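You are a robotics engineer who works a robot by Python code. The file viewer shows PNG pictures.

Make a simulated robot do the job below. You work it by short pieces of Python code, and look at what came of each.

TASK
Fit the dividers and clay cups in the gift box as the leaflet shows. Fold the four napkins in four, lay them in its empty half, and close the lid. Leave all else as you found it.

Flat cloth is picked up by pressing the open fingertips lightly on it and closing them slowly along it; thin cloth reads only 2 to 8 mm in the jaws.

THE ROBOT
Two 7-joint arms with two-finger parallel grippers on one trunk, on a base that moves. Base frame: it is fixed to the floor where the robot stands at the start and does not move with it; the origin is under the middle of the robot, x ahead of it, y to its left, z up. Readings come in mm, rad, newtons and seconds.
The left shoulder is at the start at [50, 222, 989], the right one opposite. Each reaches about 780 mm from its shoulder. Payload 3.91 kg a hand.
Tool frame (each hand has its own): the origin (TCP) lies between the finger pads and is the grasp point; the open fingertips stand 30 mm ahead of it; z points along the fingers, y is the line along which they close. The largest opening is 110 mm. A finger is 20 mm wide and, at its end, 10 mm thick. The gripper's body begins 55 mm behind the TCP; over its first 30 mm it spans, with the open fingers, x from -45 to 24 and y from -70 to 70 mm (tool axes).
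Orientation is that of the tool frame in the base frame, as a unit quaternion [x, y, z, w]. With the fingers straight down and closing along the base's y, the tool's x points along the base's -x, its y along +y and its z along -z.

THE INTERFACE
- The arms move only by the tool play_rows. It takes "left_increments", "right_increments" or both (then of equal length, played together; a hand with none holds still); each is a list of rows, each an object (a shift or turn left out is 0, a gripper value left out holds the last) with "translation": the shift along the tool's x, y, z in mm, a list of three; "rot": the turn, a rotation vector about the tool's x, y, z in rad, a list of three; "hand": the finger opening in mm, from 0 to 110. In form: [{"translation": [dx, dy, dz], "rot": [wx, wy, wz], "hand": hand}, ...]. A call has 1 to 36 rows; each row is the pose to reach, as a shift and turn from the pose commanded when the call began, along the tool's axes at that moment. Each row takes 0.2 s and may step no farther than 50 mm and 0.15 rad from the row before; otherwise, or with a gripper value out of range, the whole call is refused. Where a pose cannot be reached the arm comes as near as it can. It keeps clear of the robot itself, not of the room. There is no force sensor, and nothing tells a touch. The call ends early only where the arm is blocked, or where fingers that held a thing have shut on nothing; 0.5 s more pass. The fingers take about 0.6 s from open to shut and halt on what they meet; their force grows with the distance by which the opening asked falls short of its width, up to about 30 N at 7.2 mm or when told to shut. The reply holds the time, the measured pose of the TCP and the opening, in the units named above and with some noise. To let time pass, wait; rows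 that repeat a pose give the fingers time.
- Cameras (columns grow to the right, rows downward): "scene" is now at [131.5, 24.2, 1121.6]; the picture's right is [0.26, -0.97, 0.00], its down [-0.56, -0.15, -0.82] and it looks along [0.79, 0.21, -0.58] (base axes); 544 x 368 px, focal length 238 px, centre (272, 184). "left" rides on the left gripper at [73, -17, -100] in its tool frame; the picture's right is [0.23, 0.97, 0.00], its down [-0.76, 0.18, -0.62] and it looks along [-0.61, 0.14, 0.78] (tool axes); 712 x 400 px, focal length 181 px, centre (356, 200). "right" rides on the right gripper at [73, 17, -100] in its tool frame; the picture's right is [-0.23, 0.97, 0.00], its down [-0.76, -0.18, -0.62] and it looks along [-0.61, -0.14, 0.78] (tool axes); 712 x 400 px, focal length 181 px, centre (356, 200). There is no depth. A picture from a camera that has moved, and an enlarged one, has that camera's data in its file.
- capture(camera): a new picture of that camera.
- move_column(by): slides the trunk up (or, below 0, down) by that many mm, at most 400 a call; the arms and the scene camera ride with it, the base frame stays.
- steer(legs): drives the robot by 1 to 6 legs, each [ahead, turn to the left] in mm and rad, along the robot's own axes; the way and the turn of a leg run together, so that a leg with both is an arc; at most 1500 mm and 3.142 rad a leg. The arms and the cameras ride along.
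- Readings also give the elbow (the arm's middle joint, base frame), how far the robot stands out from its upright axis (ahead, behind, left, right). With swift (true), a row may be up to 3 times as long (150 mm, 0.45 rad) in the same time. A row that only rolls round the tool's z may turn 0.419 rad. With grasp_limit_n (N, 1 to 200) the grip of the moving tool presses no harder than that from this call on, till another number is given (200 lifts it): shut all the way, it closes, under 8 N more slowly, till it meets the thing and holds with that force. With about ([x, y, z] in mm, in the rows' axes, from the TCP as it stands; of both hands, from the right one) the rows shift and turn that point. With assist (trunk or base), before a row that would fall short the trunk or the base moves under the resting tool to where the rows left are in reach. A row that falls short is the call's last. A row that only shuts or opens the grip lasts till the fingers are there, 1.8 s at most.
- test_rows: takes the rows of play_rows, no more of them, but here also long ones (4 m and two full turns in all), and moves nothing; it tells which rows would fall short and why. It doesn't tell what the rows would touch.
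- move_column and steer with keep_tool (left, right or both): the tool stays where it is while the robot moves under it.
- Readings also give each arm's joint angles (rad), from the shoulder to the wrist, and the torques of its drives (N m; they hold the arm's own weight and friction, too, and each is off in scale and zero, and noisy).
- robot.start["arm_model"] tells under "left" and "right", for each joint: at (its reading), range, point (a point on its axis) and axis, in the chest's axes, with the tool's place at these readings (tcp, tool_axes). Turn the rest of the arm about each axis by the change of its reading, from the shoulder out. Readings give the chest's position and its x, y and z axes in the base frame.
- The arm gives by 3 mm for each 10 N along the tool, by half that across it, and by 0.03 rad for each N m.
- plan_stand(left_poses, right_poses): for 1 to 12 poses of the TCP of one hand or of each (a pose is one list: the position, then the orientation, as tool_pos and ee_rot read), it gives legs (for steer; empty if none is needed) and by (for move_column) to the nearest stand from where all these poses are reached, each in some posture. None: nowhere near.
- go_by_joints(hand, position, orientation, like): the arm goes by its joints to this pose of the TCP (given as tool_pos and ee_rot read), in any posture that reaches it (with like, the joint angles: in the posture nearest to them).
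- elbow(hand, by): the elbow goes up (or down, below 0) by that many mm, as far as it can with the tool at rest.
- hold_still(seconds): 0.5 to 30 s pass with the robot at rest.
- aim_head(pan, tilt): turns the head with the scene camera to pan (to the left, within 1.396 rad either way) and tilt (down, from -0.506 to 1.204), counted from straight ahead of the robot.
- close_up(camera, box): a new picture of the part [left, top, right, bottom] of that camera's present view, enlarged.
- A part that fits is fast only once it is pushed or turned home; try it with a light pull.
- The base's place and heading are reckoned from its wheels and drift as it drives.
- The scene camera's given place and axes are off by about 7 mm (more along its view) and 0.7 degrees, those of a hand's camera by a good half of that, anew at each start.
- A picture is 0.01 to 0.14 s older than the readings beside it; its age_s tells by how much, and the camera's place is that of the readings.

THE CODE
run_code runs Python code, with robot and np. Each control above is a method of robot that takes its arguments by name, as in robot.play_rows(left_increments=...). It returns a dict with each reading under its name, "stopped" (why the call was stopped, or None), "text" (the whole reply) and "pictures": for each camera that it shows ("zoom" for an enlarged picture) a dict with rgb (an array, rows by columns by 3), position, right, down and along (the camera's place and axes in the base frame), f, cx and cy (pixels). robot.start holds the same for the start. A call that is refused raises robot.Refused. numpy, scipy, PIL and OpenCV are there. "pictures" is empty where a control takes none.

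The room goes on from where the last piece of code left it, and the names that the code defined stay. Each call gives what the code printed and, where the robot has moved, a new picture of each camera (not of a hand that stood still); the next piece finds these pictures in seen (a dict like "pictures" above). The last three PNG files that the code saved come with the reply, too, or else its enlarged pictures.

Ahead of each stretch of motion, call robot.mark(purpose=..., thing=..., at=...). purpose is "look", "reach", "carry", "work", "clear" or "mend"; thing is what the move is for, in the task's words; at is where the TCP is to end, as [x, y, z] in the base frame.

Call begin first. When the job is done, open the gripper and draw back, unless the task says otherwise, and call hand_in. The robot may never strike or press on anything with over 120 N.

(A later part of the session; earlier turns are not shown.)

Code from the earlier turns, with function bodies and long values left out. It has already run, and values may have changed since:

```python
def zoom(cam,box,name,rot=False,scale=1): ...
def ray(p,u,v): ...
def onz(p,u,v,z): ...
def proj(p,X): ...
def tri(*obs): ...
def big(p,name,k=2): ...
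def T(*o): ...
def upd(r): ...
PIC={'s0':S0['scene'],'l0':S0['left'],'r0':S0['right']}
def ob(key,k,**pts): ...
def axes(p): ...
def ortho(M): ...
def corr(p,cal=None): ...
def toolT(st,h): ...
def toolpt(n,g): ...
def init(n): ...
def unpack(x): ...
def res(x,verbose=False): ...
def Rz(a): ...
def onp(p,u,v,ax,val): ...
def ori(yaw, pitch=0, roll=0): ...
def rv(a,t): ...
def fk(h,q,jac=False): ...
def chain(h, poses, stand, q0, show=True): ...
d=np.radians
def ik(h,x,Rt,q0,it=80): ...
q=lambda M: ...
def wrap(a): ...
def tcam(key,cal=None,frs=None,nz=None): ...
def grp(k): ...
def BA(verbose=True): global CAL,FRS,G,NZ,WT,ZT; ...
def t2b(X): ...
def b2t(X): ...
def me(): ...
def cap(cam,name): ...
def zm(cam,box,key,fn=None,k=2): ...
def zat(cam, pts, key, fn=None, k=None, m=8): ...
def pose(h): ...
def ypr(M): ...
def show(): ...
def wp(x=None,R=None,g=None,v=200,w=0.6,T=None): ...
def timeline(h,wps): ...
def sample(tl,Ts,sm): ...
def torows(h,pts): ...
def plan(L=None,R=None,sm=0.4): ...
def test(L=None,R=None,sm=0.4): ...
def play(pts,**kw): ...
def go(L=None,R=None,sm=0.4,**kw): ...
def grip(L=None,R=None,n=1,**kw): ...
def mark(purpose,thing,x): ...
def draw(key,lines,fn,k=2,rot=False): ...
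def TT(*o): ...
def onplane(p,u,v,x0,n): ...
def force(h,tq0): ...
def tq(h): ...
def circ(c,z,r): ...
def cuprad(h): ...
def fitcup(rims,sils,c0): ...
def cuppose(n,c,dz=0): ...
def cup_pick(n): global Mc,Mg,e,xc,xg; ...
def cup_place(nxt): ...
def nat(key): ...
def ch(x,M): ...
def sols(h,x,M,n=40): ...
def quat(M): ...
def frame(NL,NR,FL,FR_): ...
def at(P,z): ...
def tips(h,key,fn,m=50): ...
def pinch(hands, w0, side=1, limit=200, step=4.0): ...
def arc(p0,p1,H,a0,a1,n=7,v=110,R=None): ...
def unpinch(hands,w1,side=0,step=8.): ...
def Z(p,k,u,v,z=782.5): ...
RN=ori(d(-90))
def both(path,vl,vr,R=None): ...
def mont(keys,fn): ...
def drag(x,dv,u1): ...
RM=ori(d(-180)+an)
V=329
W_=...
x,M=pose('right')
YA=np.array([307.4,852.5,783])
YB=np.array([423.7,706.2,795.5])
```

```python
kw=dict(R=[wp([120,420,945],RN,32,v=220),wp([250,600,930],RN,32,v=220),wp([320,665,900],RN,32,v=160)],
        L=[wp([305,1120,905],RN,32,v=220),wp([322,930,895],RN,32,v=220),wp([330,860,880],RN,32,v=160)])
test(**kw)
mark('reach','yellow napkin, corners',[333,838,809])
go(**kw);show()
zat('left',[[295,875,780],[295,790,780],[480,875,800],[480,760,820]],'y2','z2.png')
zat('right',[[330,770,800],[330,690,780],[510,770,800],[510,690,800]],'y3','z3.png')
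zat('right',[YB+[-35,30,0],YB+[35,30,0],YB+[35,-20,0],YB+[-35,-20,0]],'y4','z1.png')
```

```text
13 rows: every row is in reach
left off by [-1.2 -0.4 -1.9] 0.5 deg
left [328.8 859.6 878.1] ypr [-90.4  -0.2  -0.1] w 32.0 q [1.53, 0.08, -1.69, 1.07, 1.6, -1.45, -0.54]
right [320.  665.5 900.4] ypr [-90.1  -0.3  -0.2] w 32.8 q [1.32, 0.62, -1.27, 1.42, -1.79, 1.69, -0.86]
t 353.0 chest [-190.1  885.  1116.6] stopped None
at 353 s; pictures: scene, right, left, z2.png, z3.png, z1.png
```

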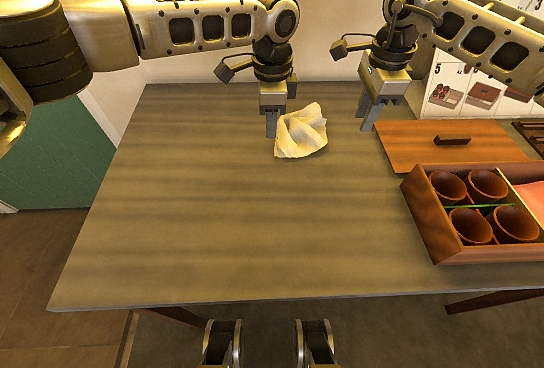

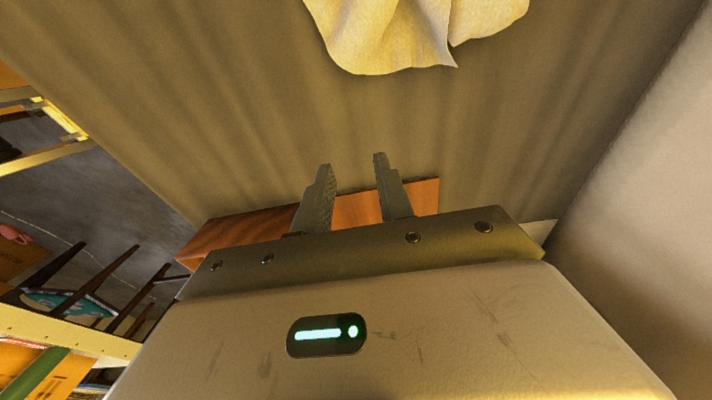

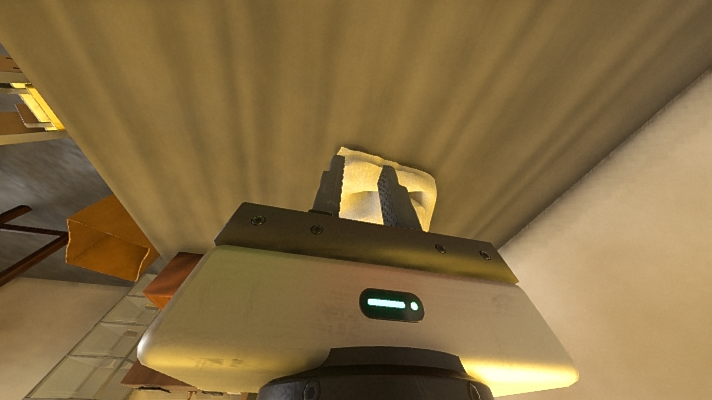

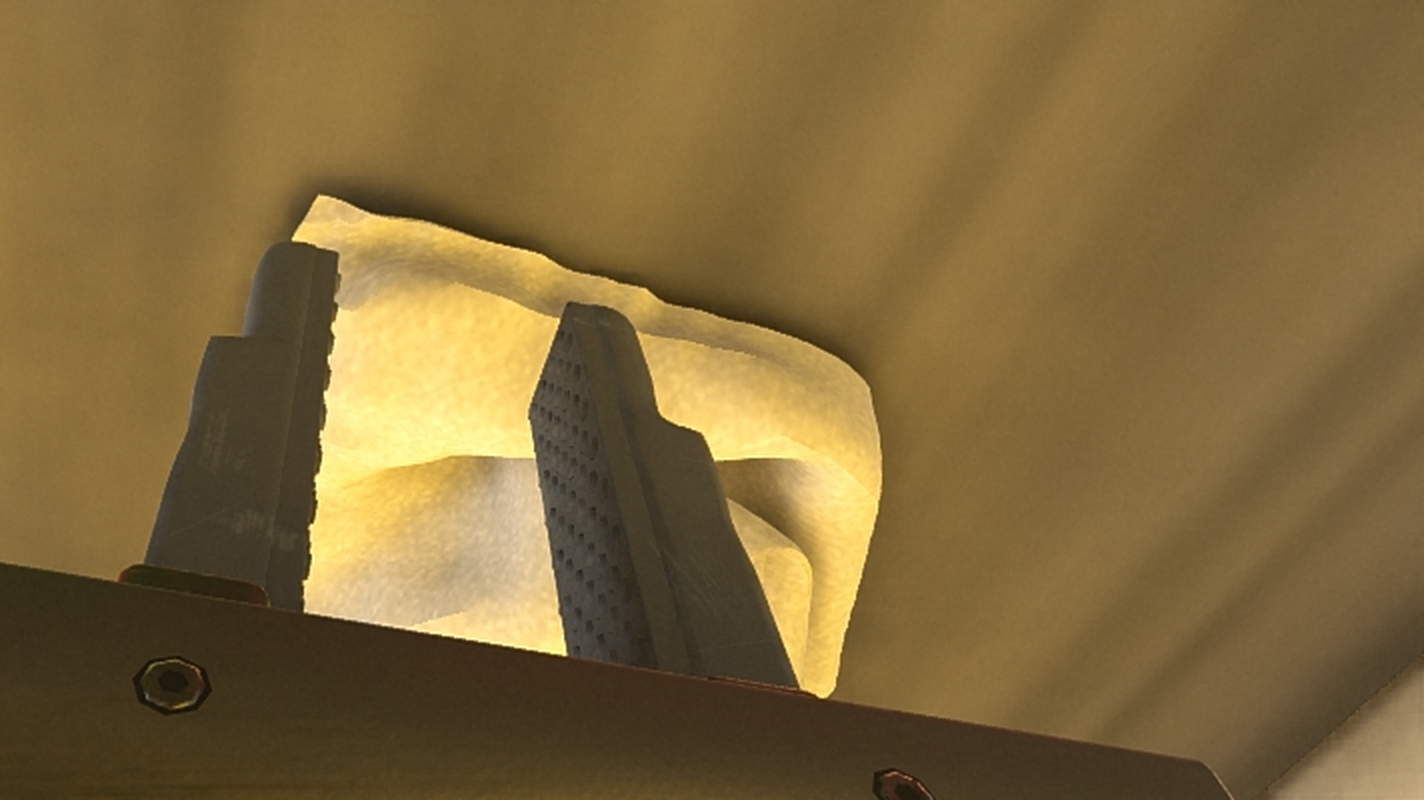

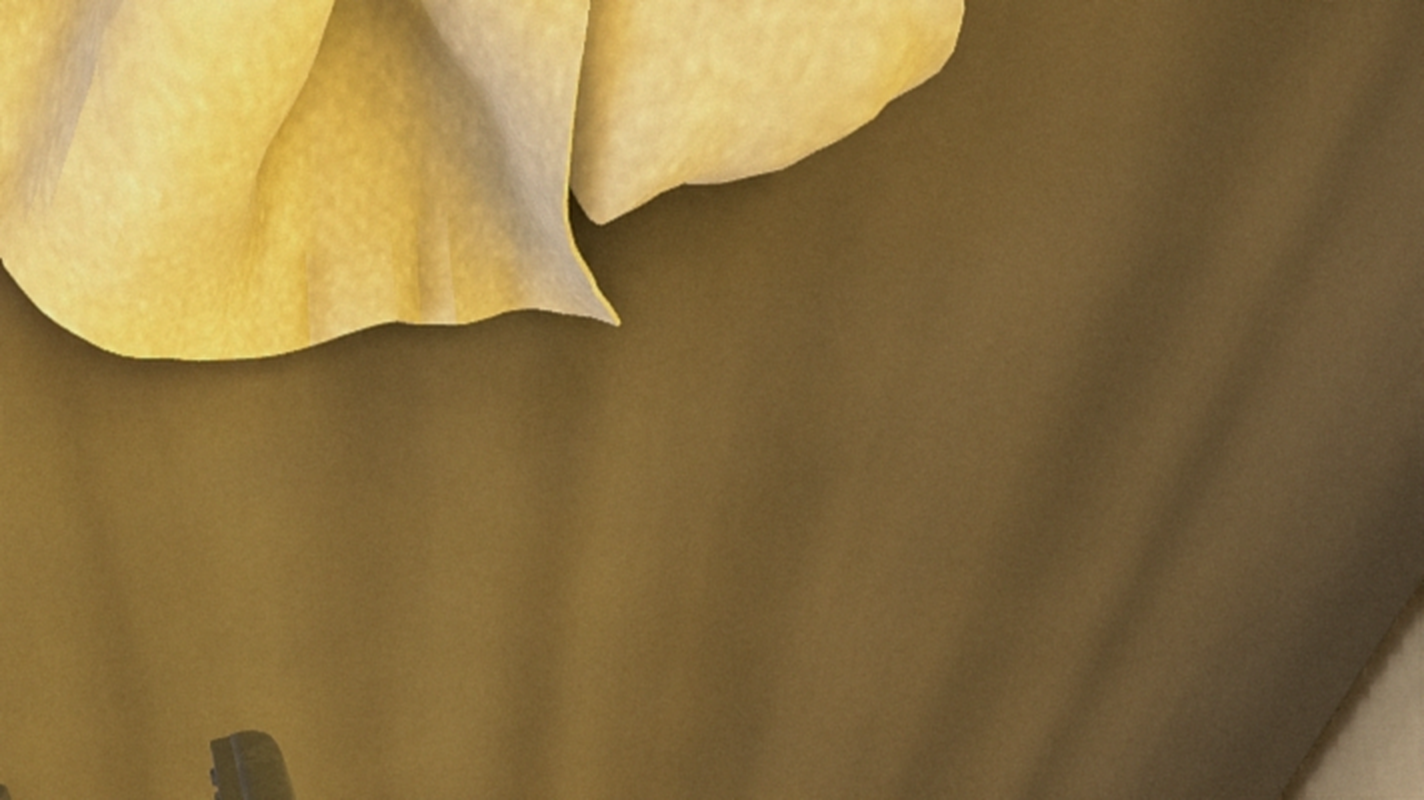

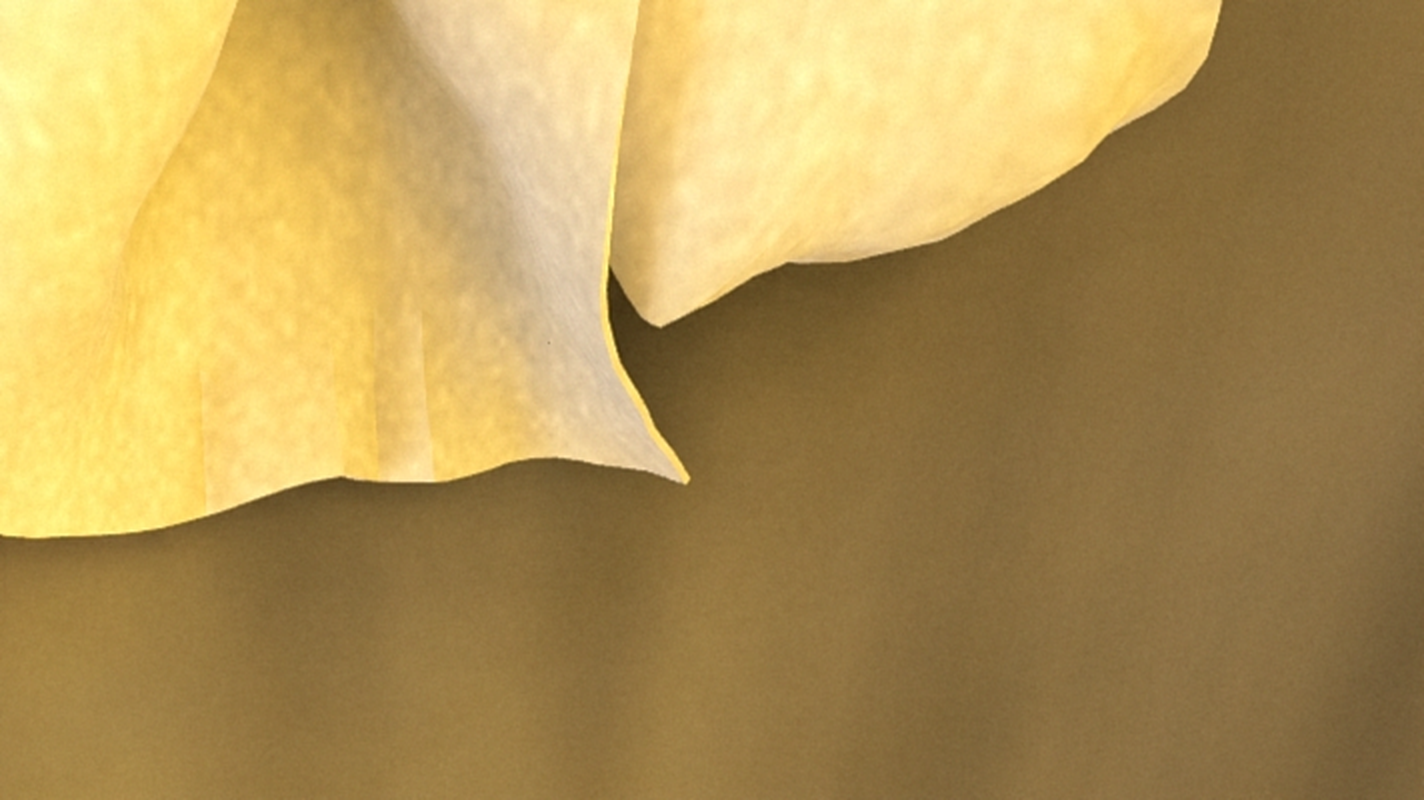

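```python
print('YA',TT(('y1',3,433,917),('y2',2,319,195)))
print('YB',TT(('y1',3,1152,406),('y4',2,688,482)),TT(('y1',3,985,370),('y4',2,604,290)),TT(('y1',3,1130,512),('y4',2,440,482)),TT(('y1',3,1145,660),('y4',2,205,514)))
go(L=[wp([333,840,835],RN,32,v=90),wp([333,839,809],RN,32,v=45)]);show()
tips('left','z1','z1.png')
pinch(['left'],32,side=1)
tips('left','z2','z2.png')
zat('scene',[[295,875,780],[295,690,780],[510,875,800],[510,690,800]],'y1','z3.png')
```

```text
YA (array([309.6, 851.2, 782.3]), array([0.9, 0.9]))
YB (array([426. , 706.2, 794. ]), array([0.4, 0.4])) (array([410.8, 735.9, 812.9]), array([8.2, 8.2])) (array([397.1, 714.1, 792.6]), array([0.9, 0.9])) (array([369.6, 715.2, 781.1]), array([0.5, 0.5]))
left off by [-0.4  0.   2.5] 0.2 deg
left [332.6 839.  811.5] ypr [-89.8  -0.2  -0. ] w 32.0 q [1.41, -0.04, -1.75, 0.88, 1.56, -1.34, -0.59]
right [319.8 665.2 900.8] ypr [-90.1  -0.2  -0.1] w 32.8 q [1.32, 0.62, -1.26, 1.42, -1.79, 1.69, -0.86]
t 354.9 chest [-190.4  885.  1117.2] stopped None
width 1.2 32.8 None
at 357 s; pictures: scene, left, z1.png, z2.png, z3.png
```

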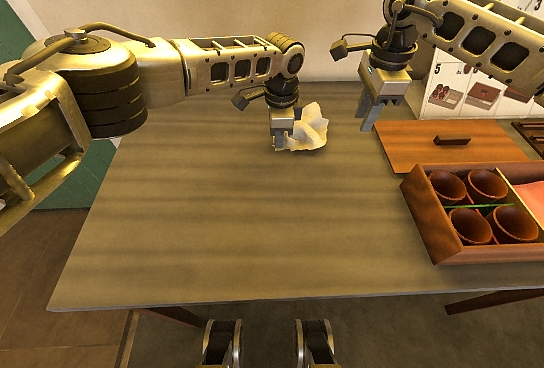

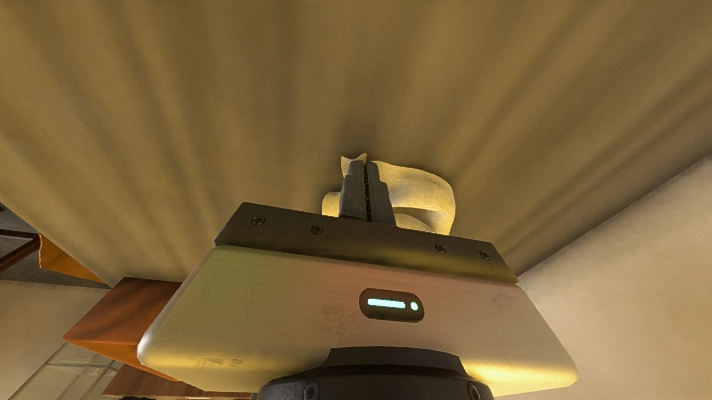

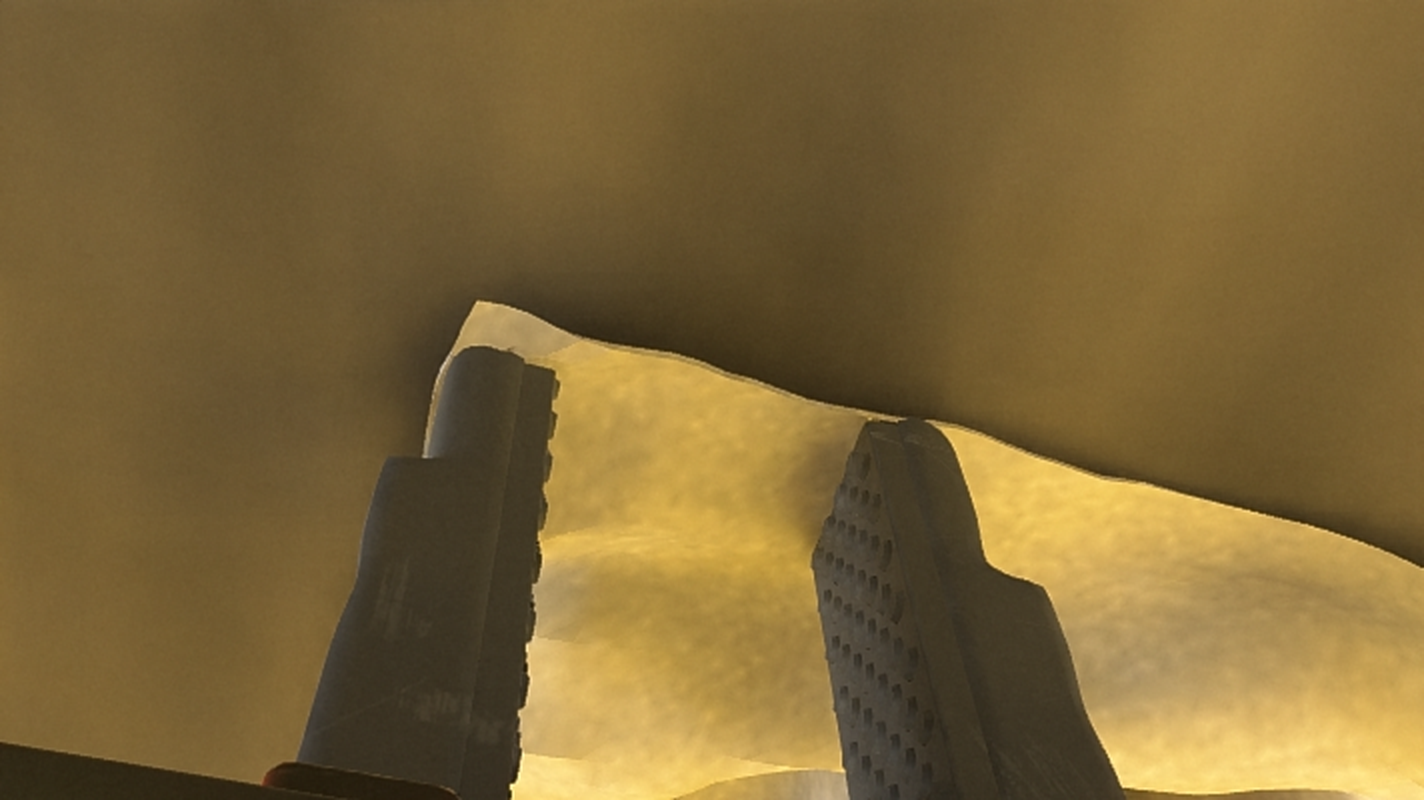

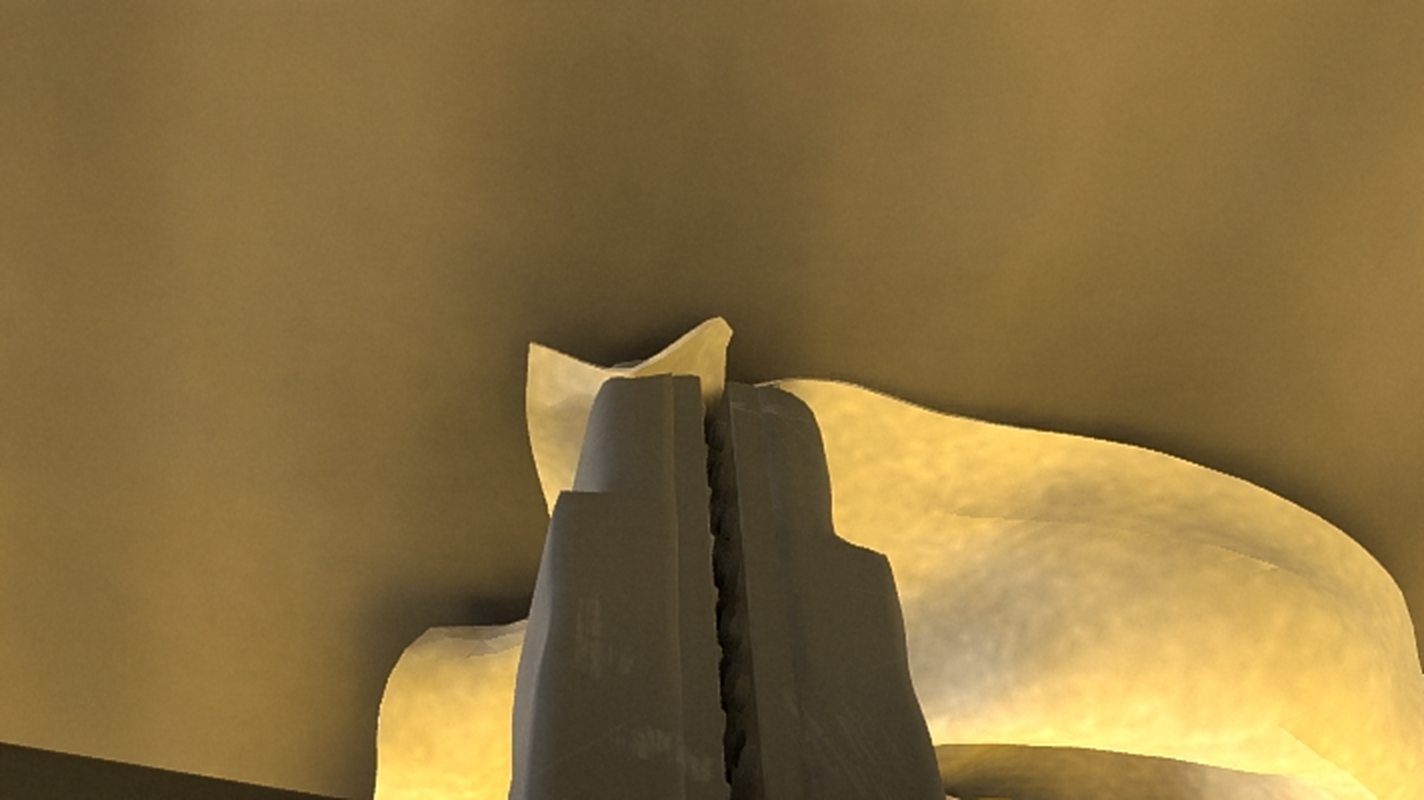

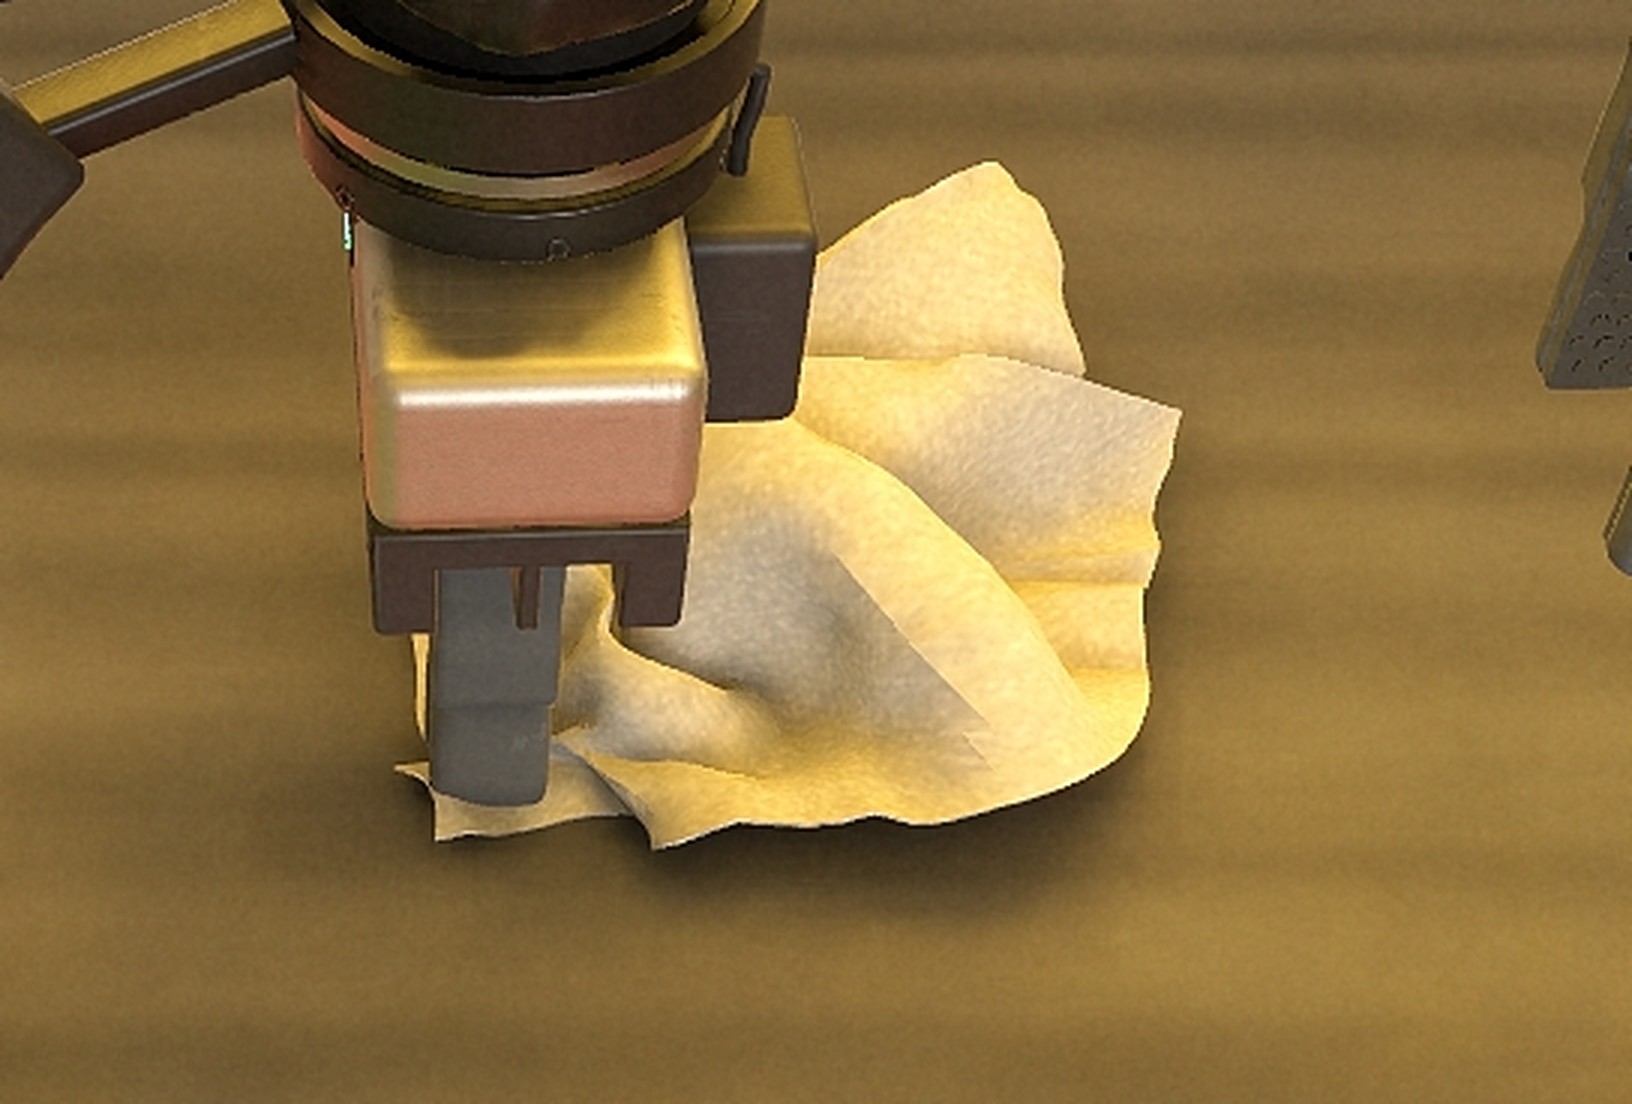

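```python
x,M=pose('left');print(x)
mark('carry','yellow napkin',[280,935,835])
go(L=[wp([x[0]-4,x[1]+6,830],RN,v=60),wp([280,935,835],RN,v=100)]);show()
tips('left','z2','z2.png')
zat('scene',[[240,960,780],[240,720,780],[480,960,800],[480,720,800]],'y1','z1.png')
cap('right','r')
```

```text
[347.  839.2 811.8]
left off by [-0.3  0.3 -1.7] 0.3 deg
left [279.7 935.3 833.3] ypr [-89.8  -0.2  -0.1] w 1.2 q [1.49, 0.39, -1.76, 1.51, 1.51, -1.35, -0.39]
right [320.  665.2 900.6] ypr [-90.1  -0.3  -0.2] w 32.8 q [1.32, 0.62, -1.26, 1.42, -1.79, 1.69, -0.86]
t 359.8 chest [-190.   885.1 1117.2] stopped None
at 360 s; pictures: scene, left, z2.png, z1.png
```

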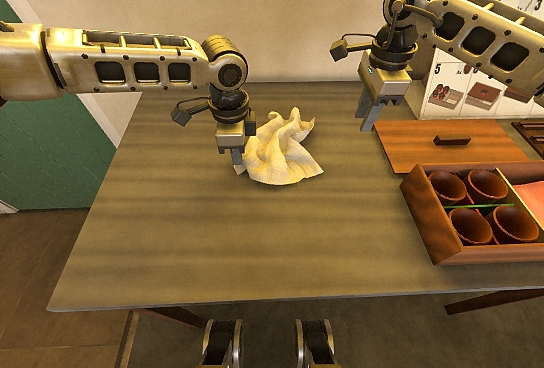

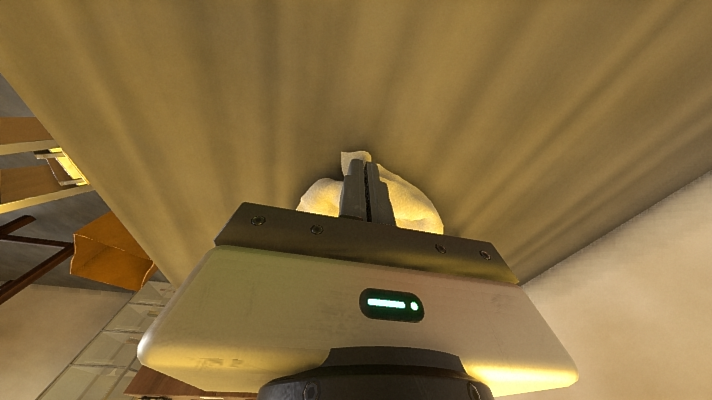

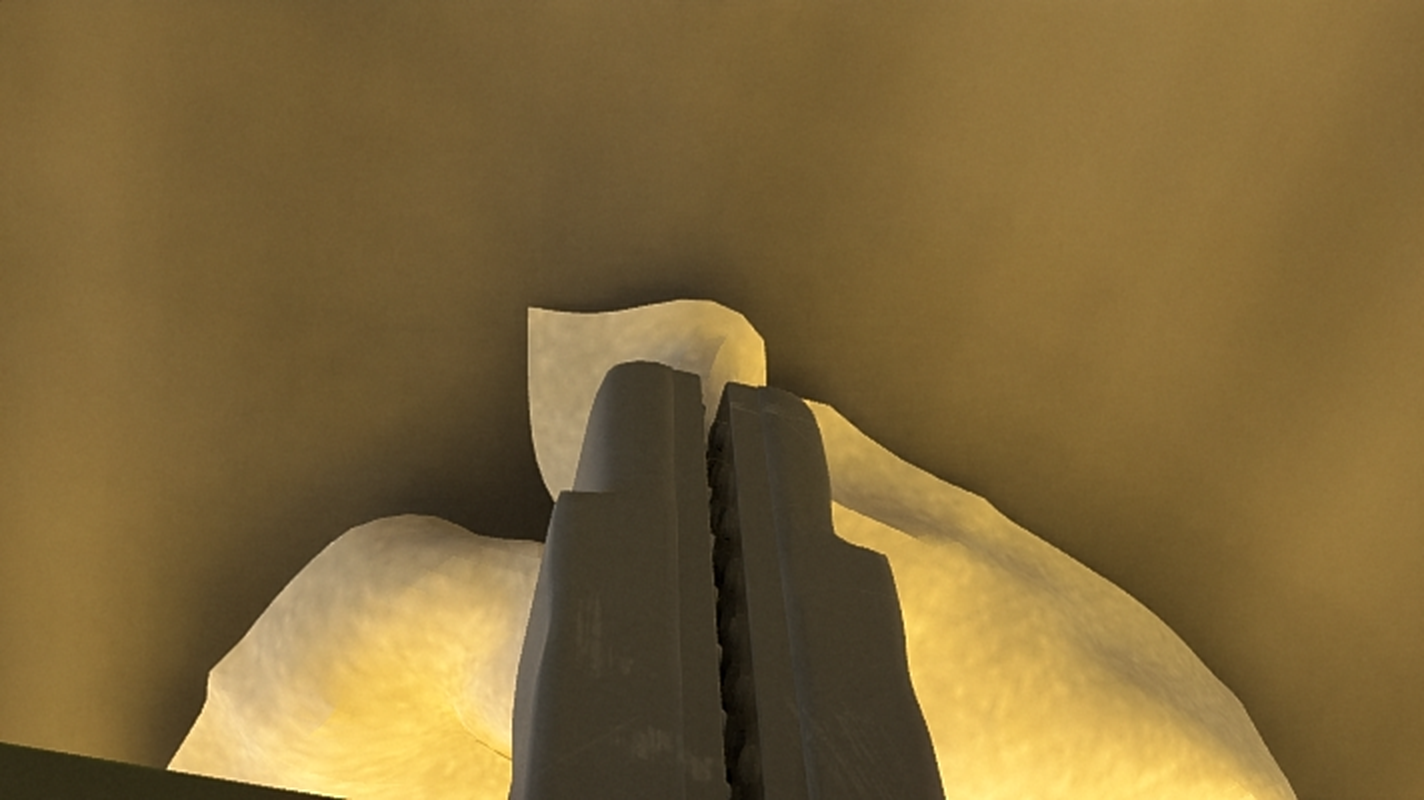

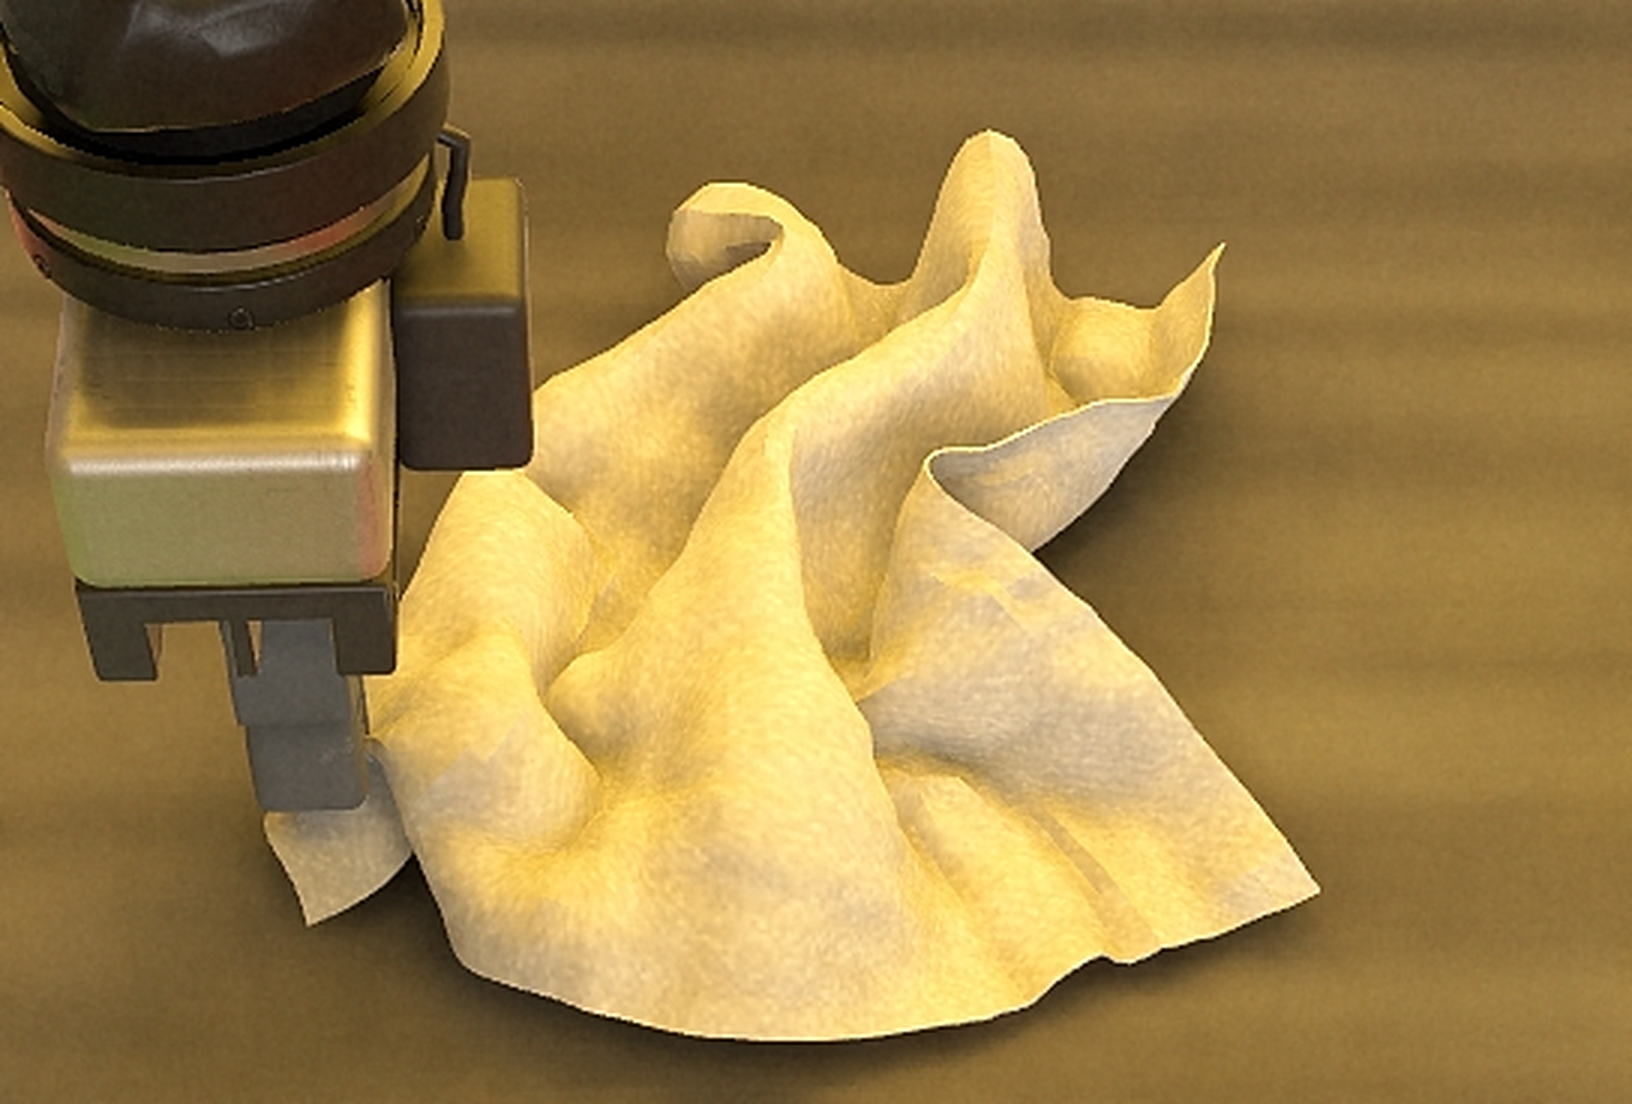

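```python
s_=tcam('y1')
YB=Z(s_,3,1320,890,783);e1=Z(s_,3,1160,950,784);e0=Z(s_,3,1030,1003,783);e2=Z(s_,3,1215,755,787);e3=Z(s_,3,1090,603,797)
print(YB,e1,e0,e2,e3)
print(np.degrees(np.arctan2(*(e1-YB)[1::-1])),np.degrees(np.arctan2(*(e2-YB)[1::-1])))
pts=[(1320,890),(1160,950),(1030,1003),(800,1041),(600,1015),(465,965),(410,850),(308,923)]
P_=np.array([Z(s_,3,*p_,785) for p_ in pts]);print(P_,np.linalg.norm(np.diff(P_,axis=0),axis=1))
print(TT(('y1',3,308,923),('tmp',1,0,0)) if False else '')
```

```text
[257.8 742.5 783. ] [243.8 775.9 784. ] [233.  801.9 783. ] [289.5 759.  787. ] [322.2 781.2 797. ]
112.83122302218023 27.485414919808818
[[256.3 743.2 785. ]
 [243.  776.2 785. ]
 [231.6 802.3 785. ]
 [224.6 846.  785. ]
 [231.9 882.9 785. ]
 [244.4 908.1 785. ]
 [272.6 918.9 785. ]
 [255.5 938.  785. ]] [35.6 28.5 44.2 37.6 28.1 30.2 25.7]
at 360 s; pictures: none, as the robot has not moved
```

```python
an=d(23.5);eu=np.array([np.cos(an),np.sin(an),0]);ev=np.array([-eu[1],eu[0],0])
RY=ori(d(-90)+an);PR=YB+26*eu+14*ev
W_=[wp(at(PR,855)+[5,-12,0],RY,32,v=150),wp(at(PR,828),RY,32,v=90),wp(at(PR,809),RY,32,v=45)]
test(R=W_)
mark('reach','yellow napkin, second corner',at(PR,809))
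go(R=W_);show()
tips('right','z1','z1.png')
pinch(['right'],32,side=1)
tips('right','z3','z3.png')
zat('scene',[[210,960,780],[210,720,780],[450,960,800],[450,720,800]],'y1','z2.png')
```

```text
10 rows: every row is in reach
right off by [0.4 0.4 2.5] 0.4 deg
left [279.5 935.3 833.4] ypr [-89.7  -0.2  -0.1] w 1.2 q [1.49, 0.38, -1.76, 1.51, 1.51, -1.35, -0.39]
right [276.5 766.1 811.5] ypr [-66.6   0.3   0.2] w 31.6 q [1.18, 0.46, -1.4, 1.51, -1.92, 1.54, -0.99]
t 362.2 chest [-190.5  885.2 1117.2] stopped None
width 1.2 1.6 None
at 365 s; pictures: scene, right, z1.png, z3.png, z2.png
```

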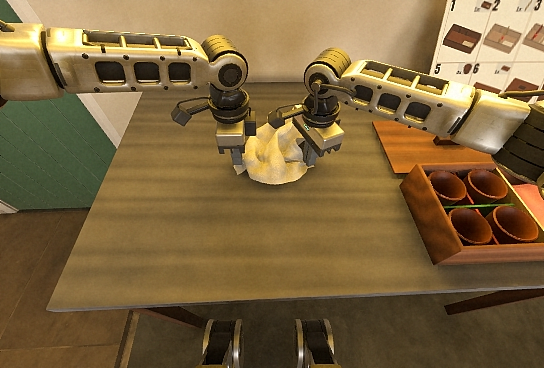

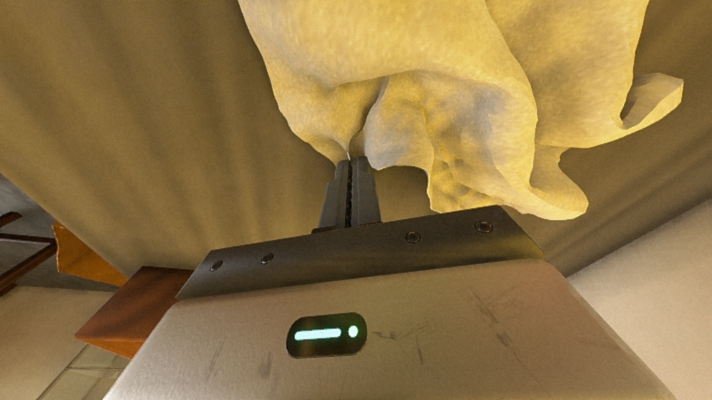

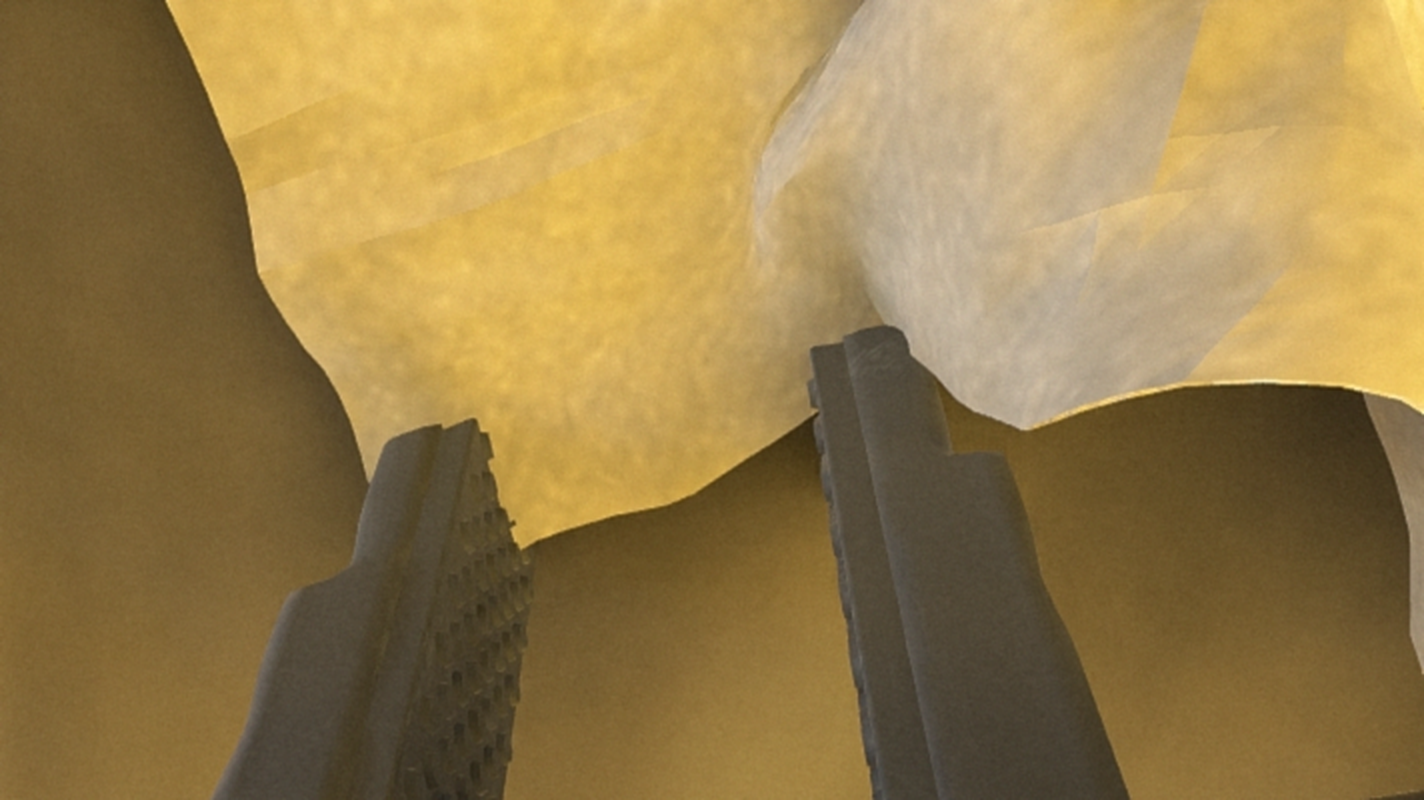

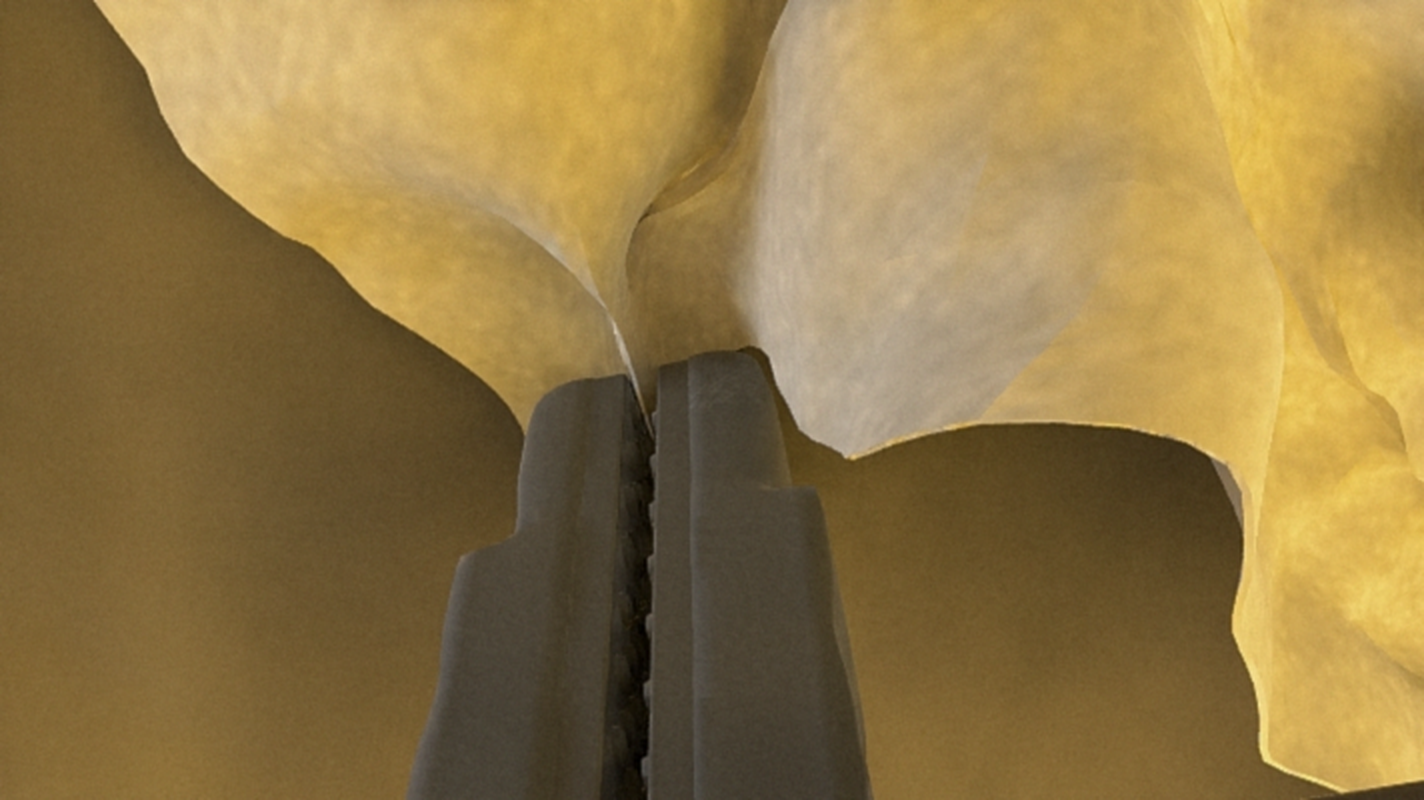

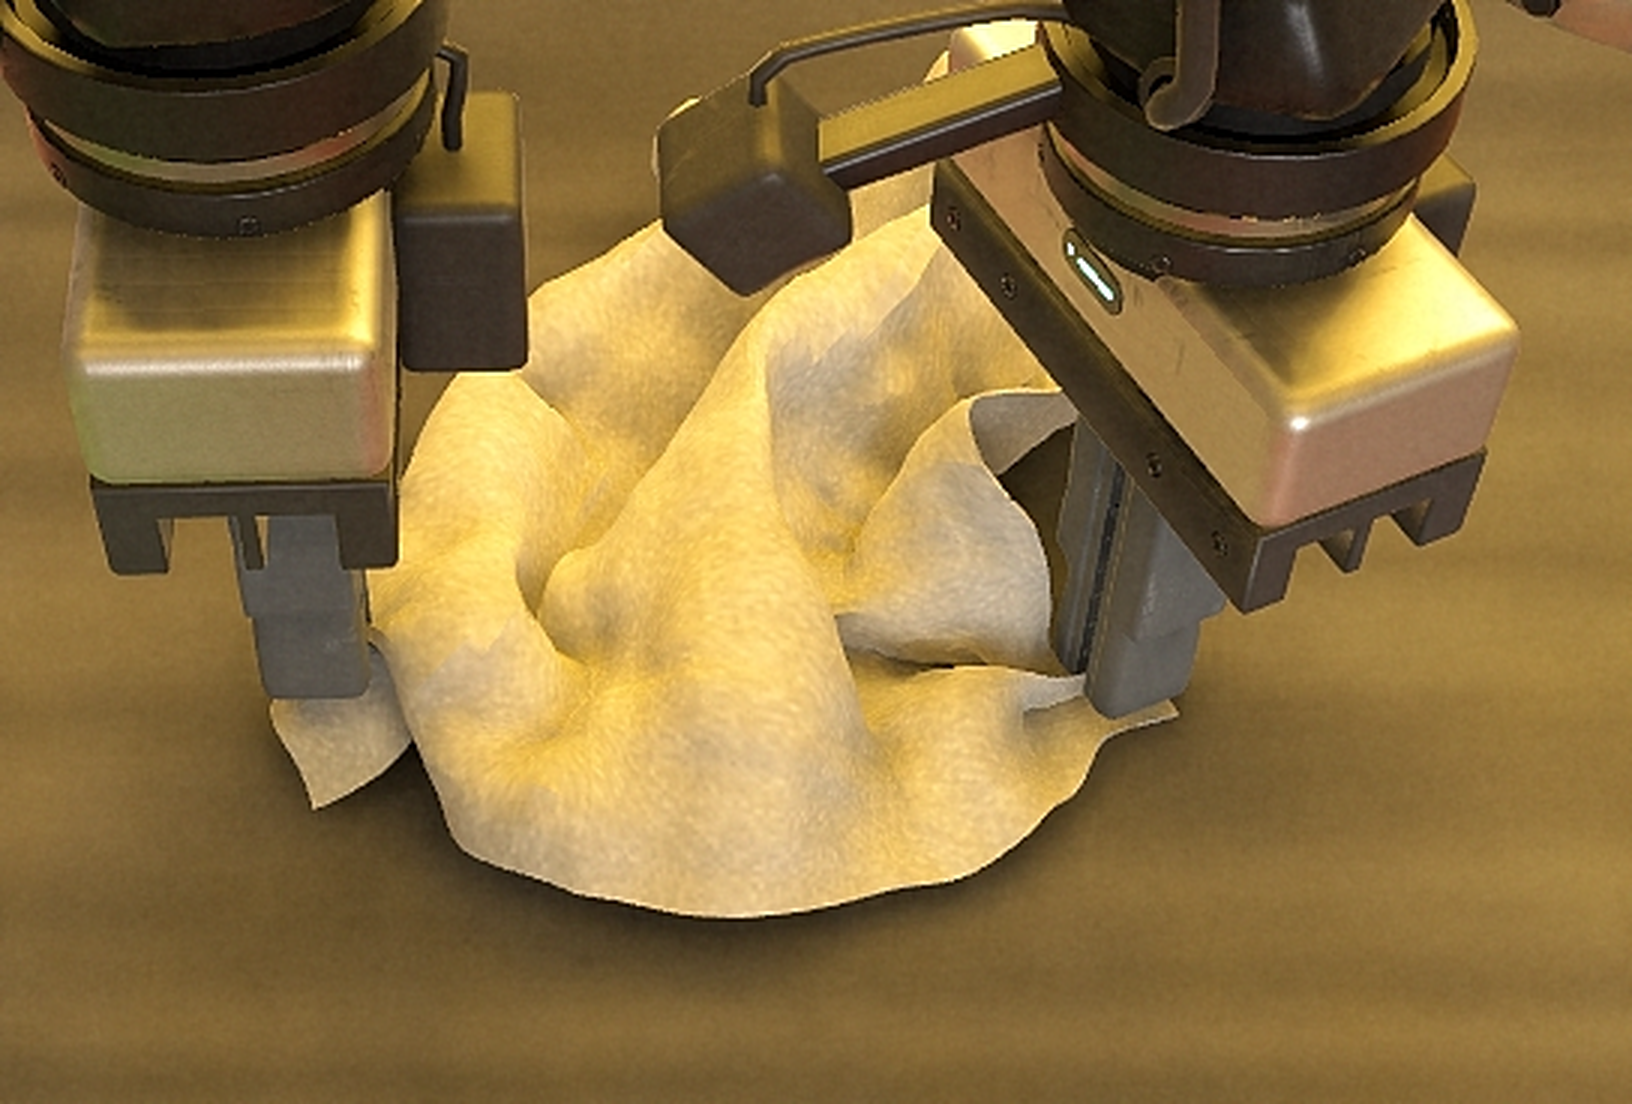

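```python
xl,_=pose('left');xr,_=pose('right');print(xl,xr)
kw=dict(L=[wp([284,938,860],RN,v=70),wp([295,944,940],RN,v=120),wp([300,945,1052],RN,v=130)],
        R=[wp([290,760,858],ori(d(-78)),v=70),wp([296,741,940],RN,v=120),wp([300,737,1052],RN,v=130)])
test(**kw)
mark('work','yellow napkin, spread it',[300,737,1052])
go(**kw);show()
cap('scene','s');big(PIC['s'],'s.png',2)
zat('scene',[[290,975,800],[290,710,800],[300,975,1040],[300,710,1040]],'y1','z1.png')
zat('left',[[240,990,800],[240,800,800],[360,990,800],[360,800,800],[300,945,1030]],'z2','z2.png')
```

```text
[279.4 935.3 833.6] [289.1 771.7 811.4]
14 rows: every row is in reach
right off by [-0.2  0.4 -3.1] 0.2 deg
left [ 300.6  943.8 1051.8] ypr [-90.3  -0.2  -0.2] w 1.2 q [1.85, 0.37, -1.58, 1.38, 1.81, -1.72, -0.51]
right [ 299.8  737.4 1048.9] ypr [-89.8   0.2   0. ] w 1.6 q [1.77, 0.48, -1.47, 1.41, -1.43, 1.79, -0.67]
t 368.0 chest [-190.   885.1 1117.1] stopped None
at 369 s; pictures: scene, right, left, s.png, z1.png, z2.png
```

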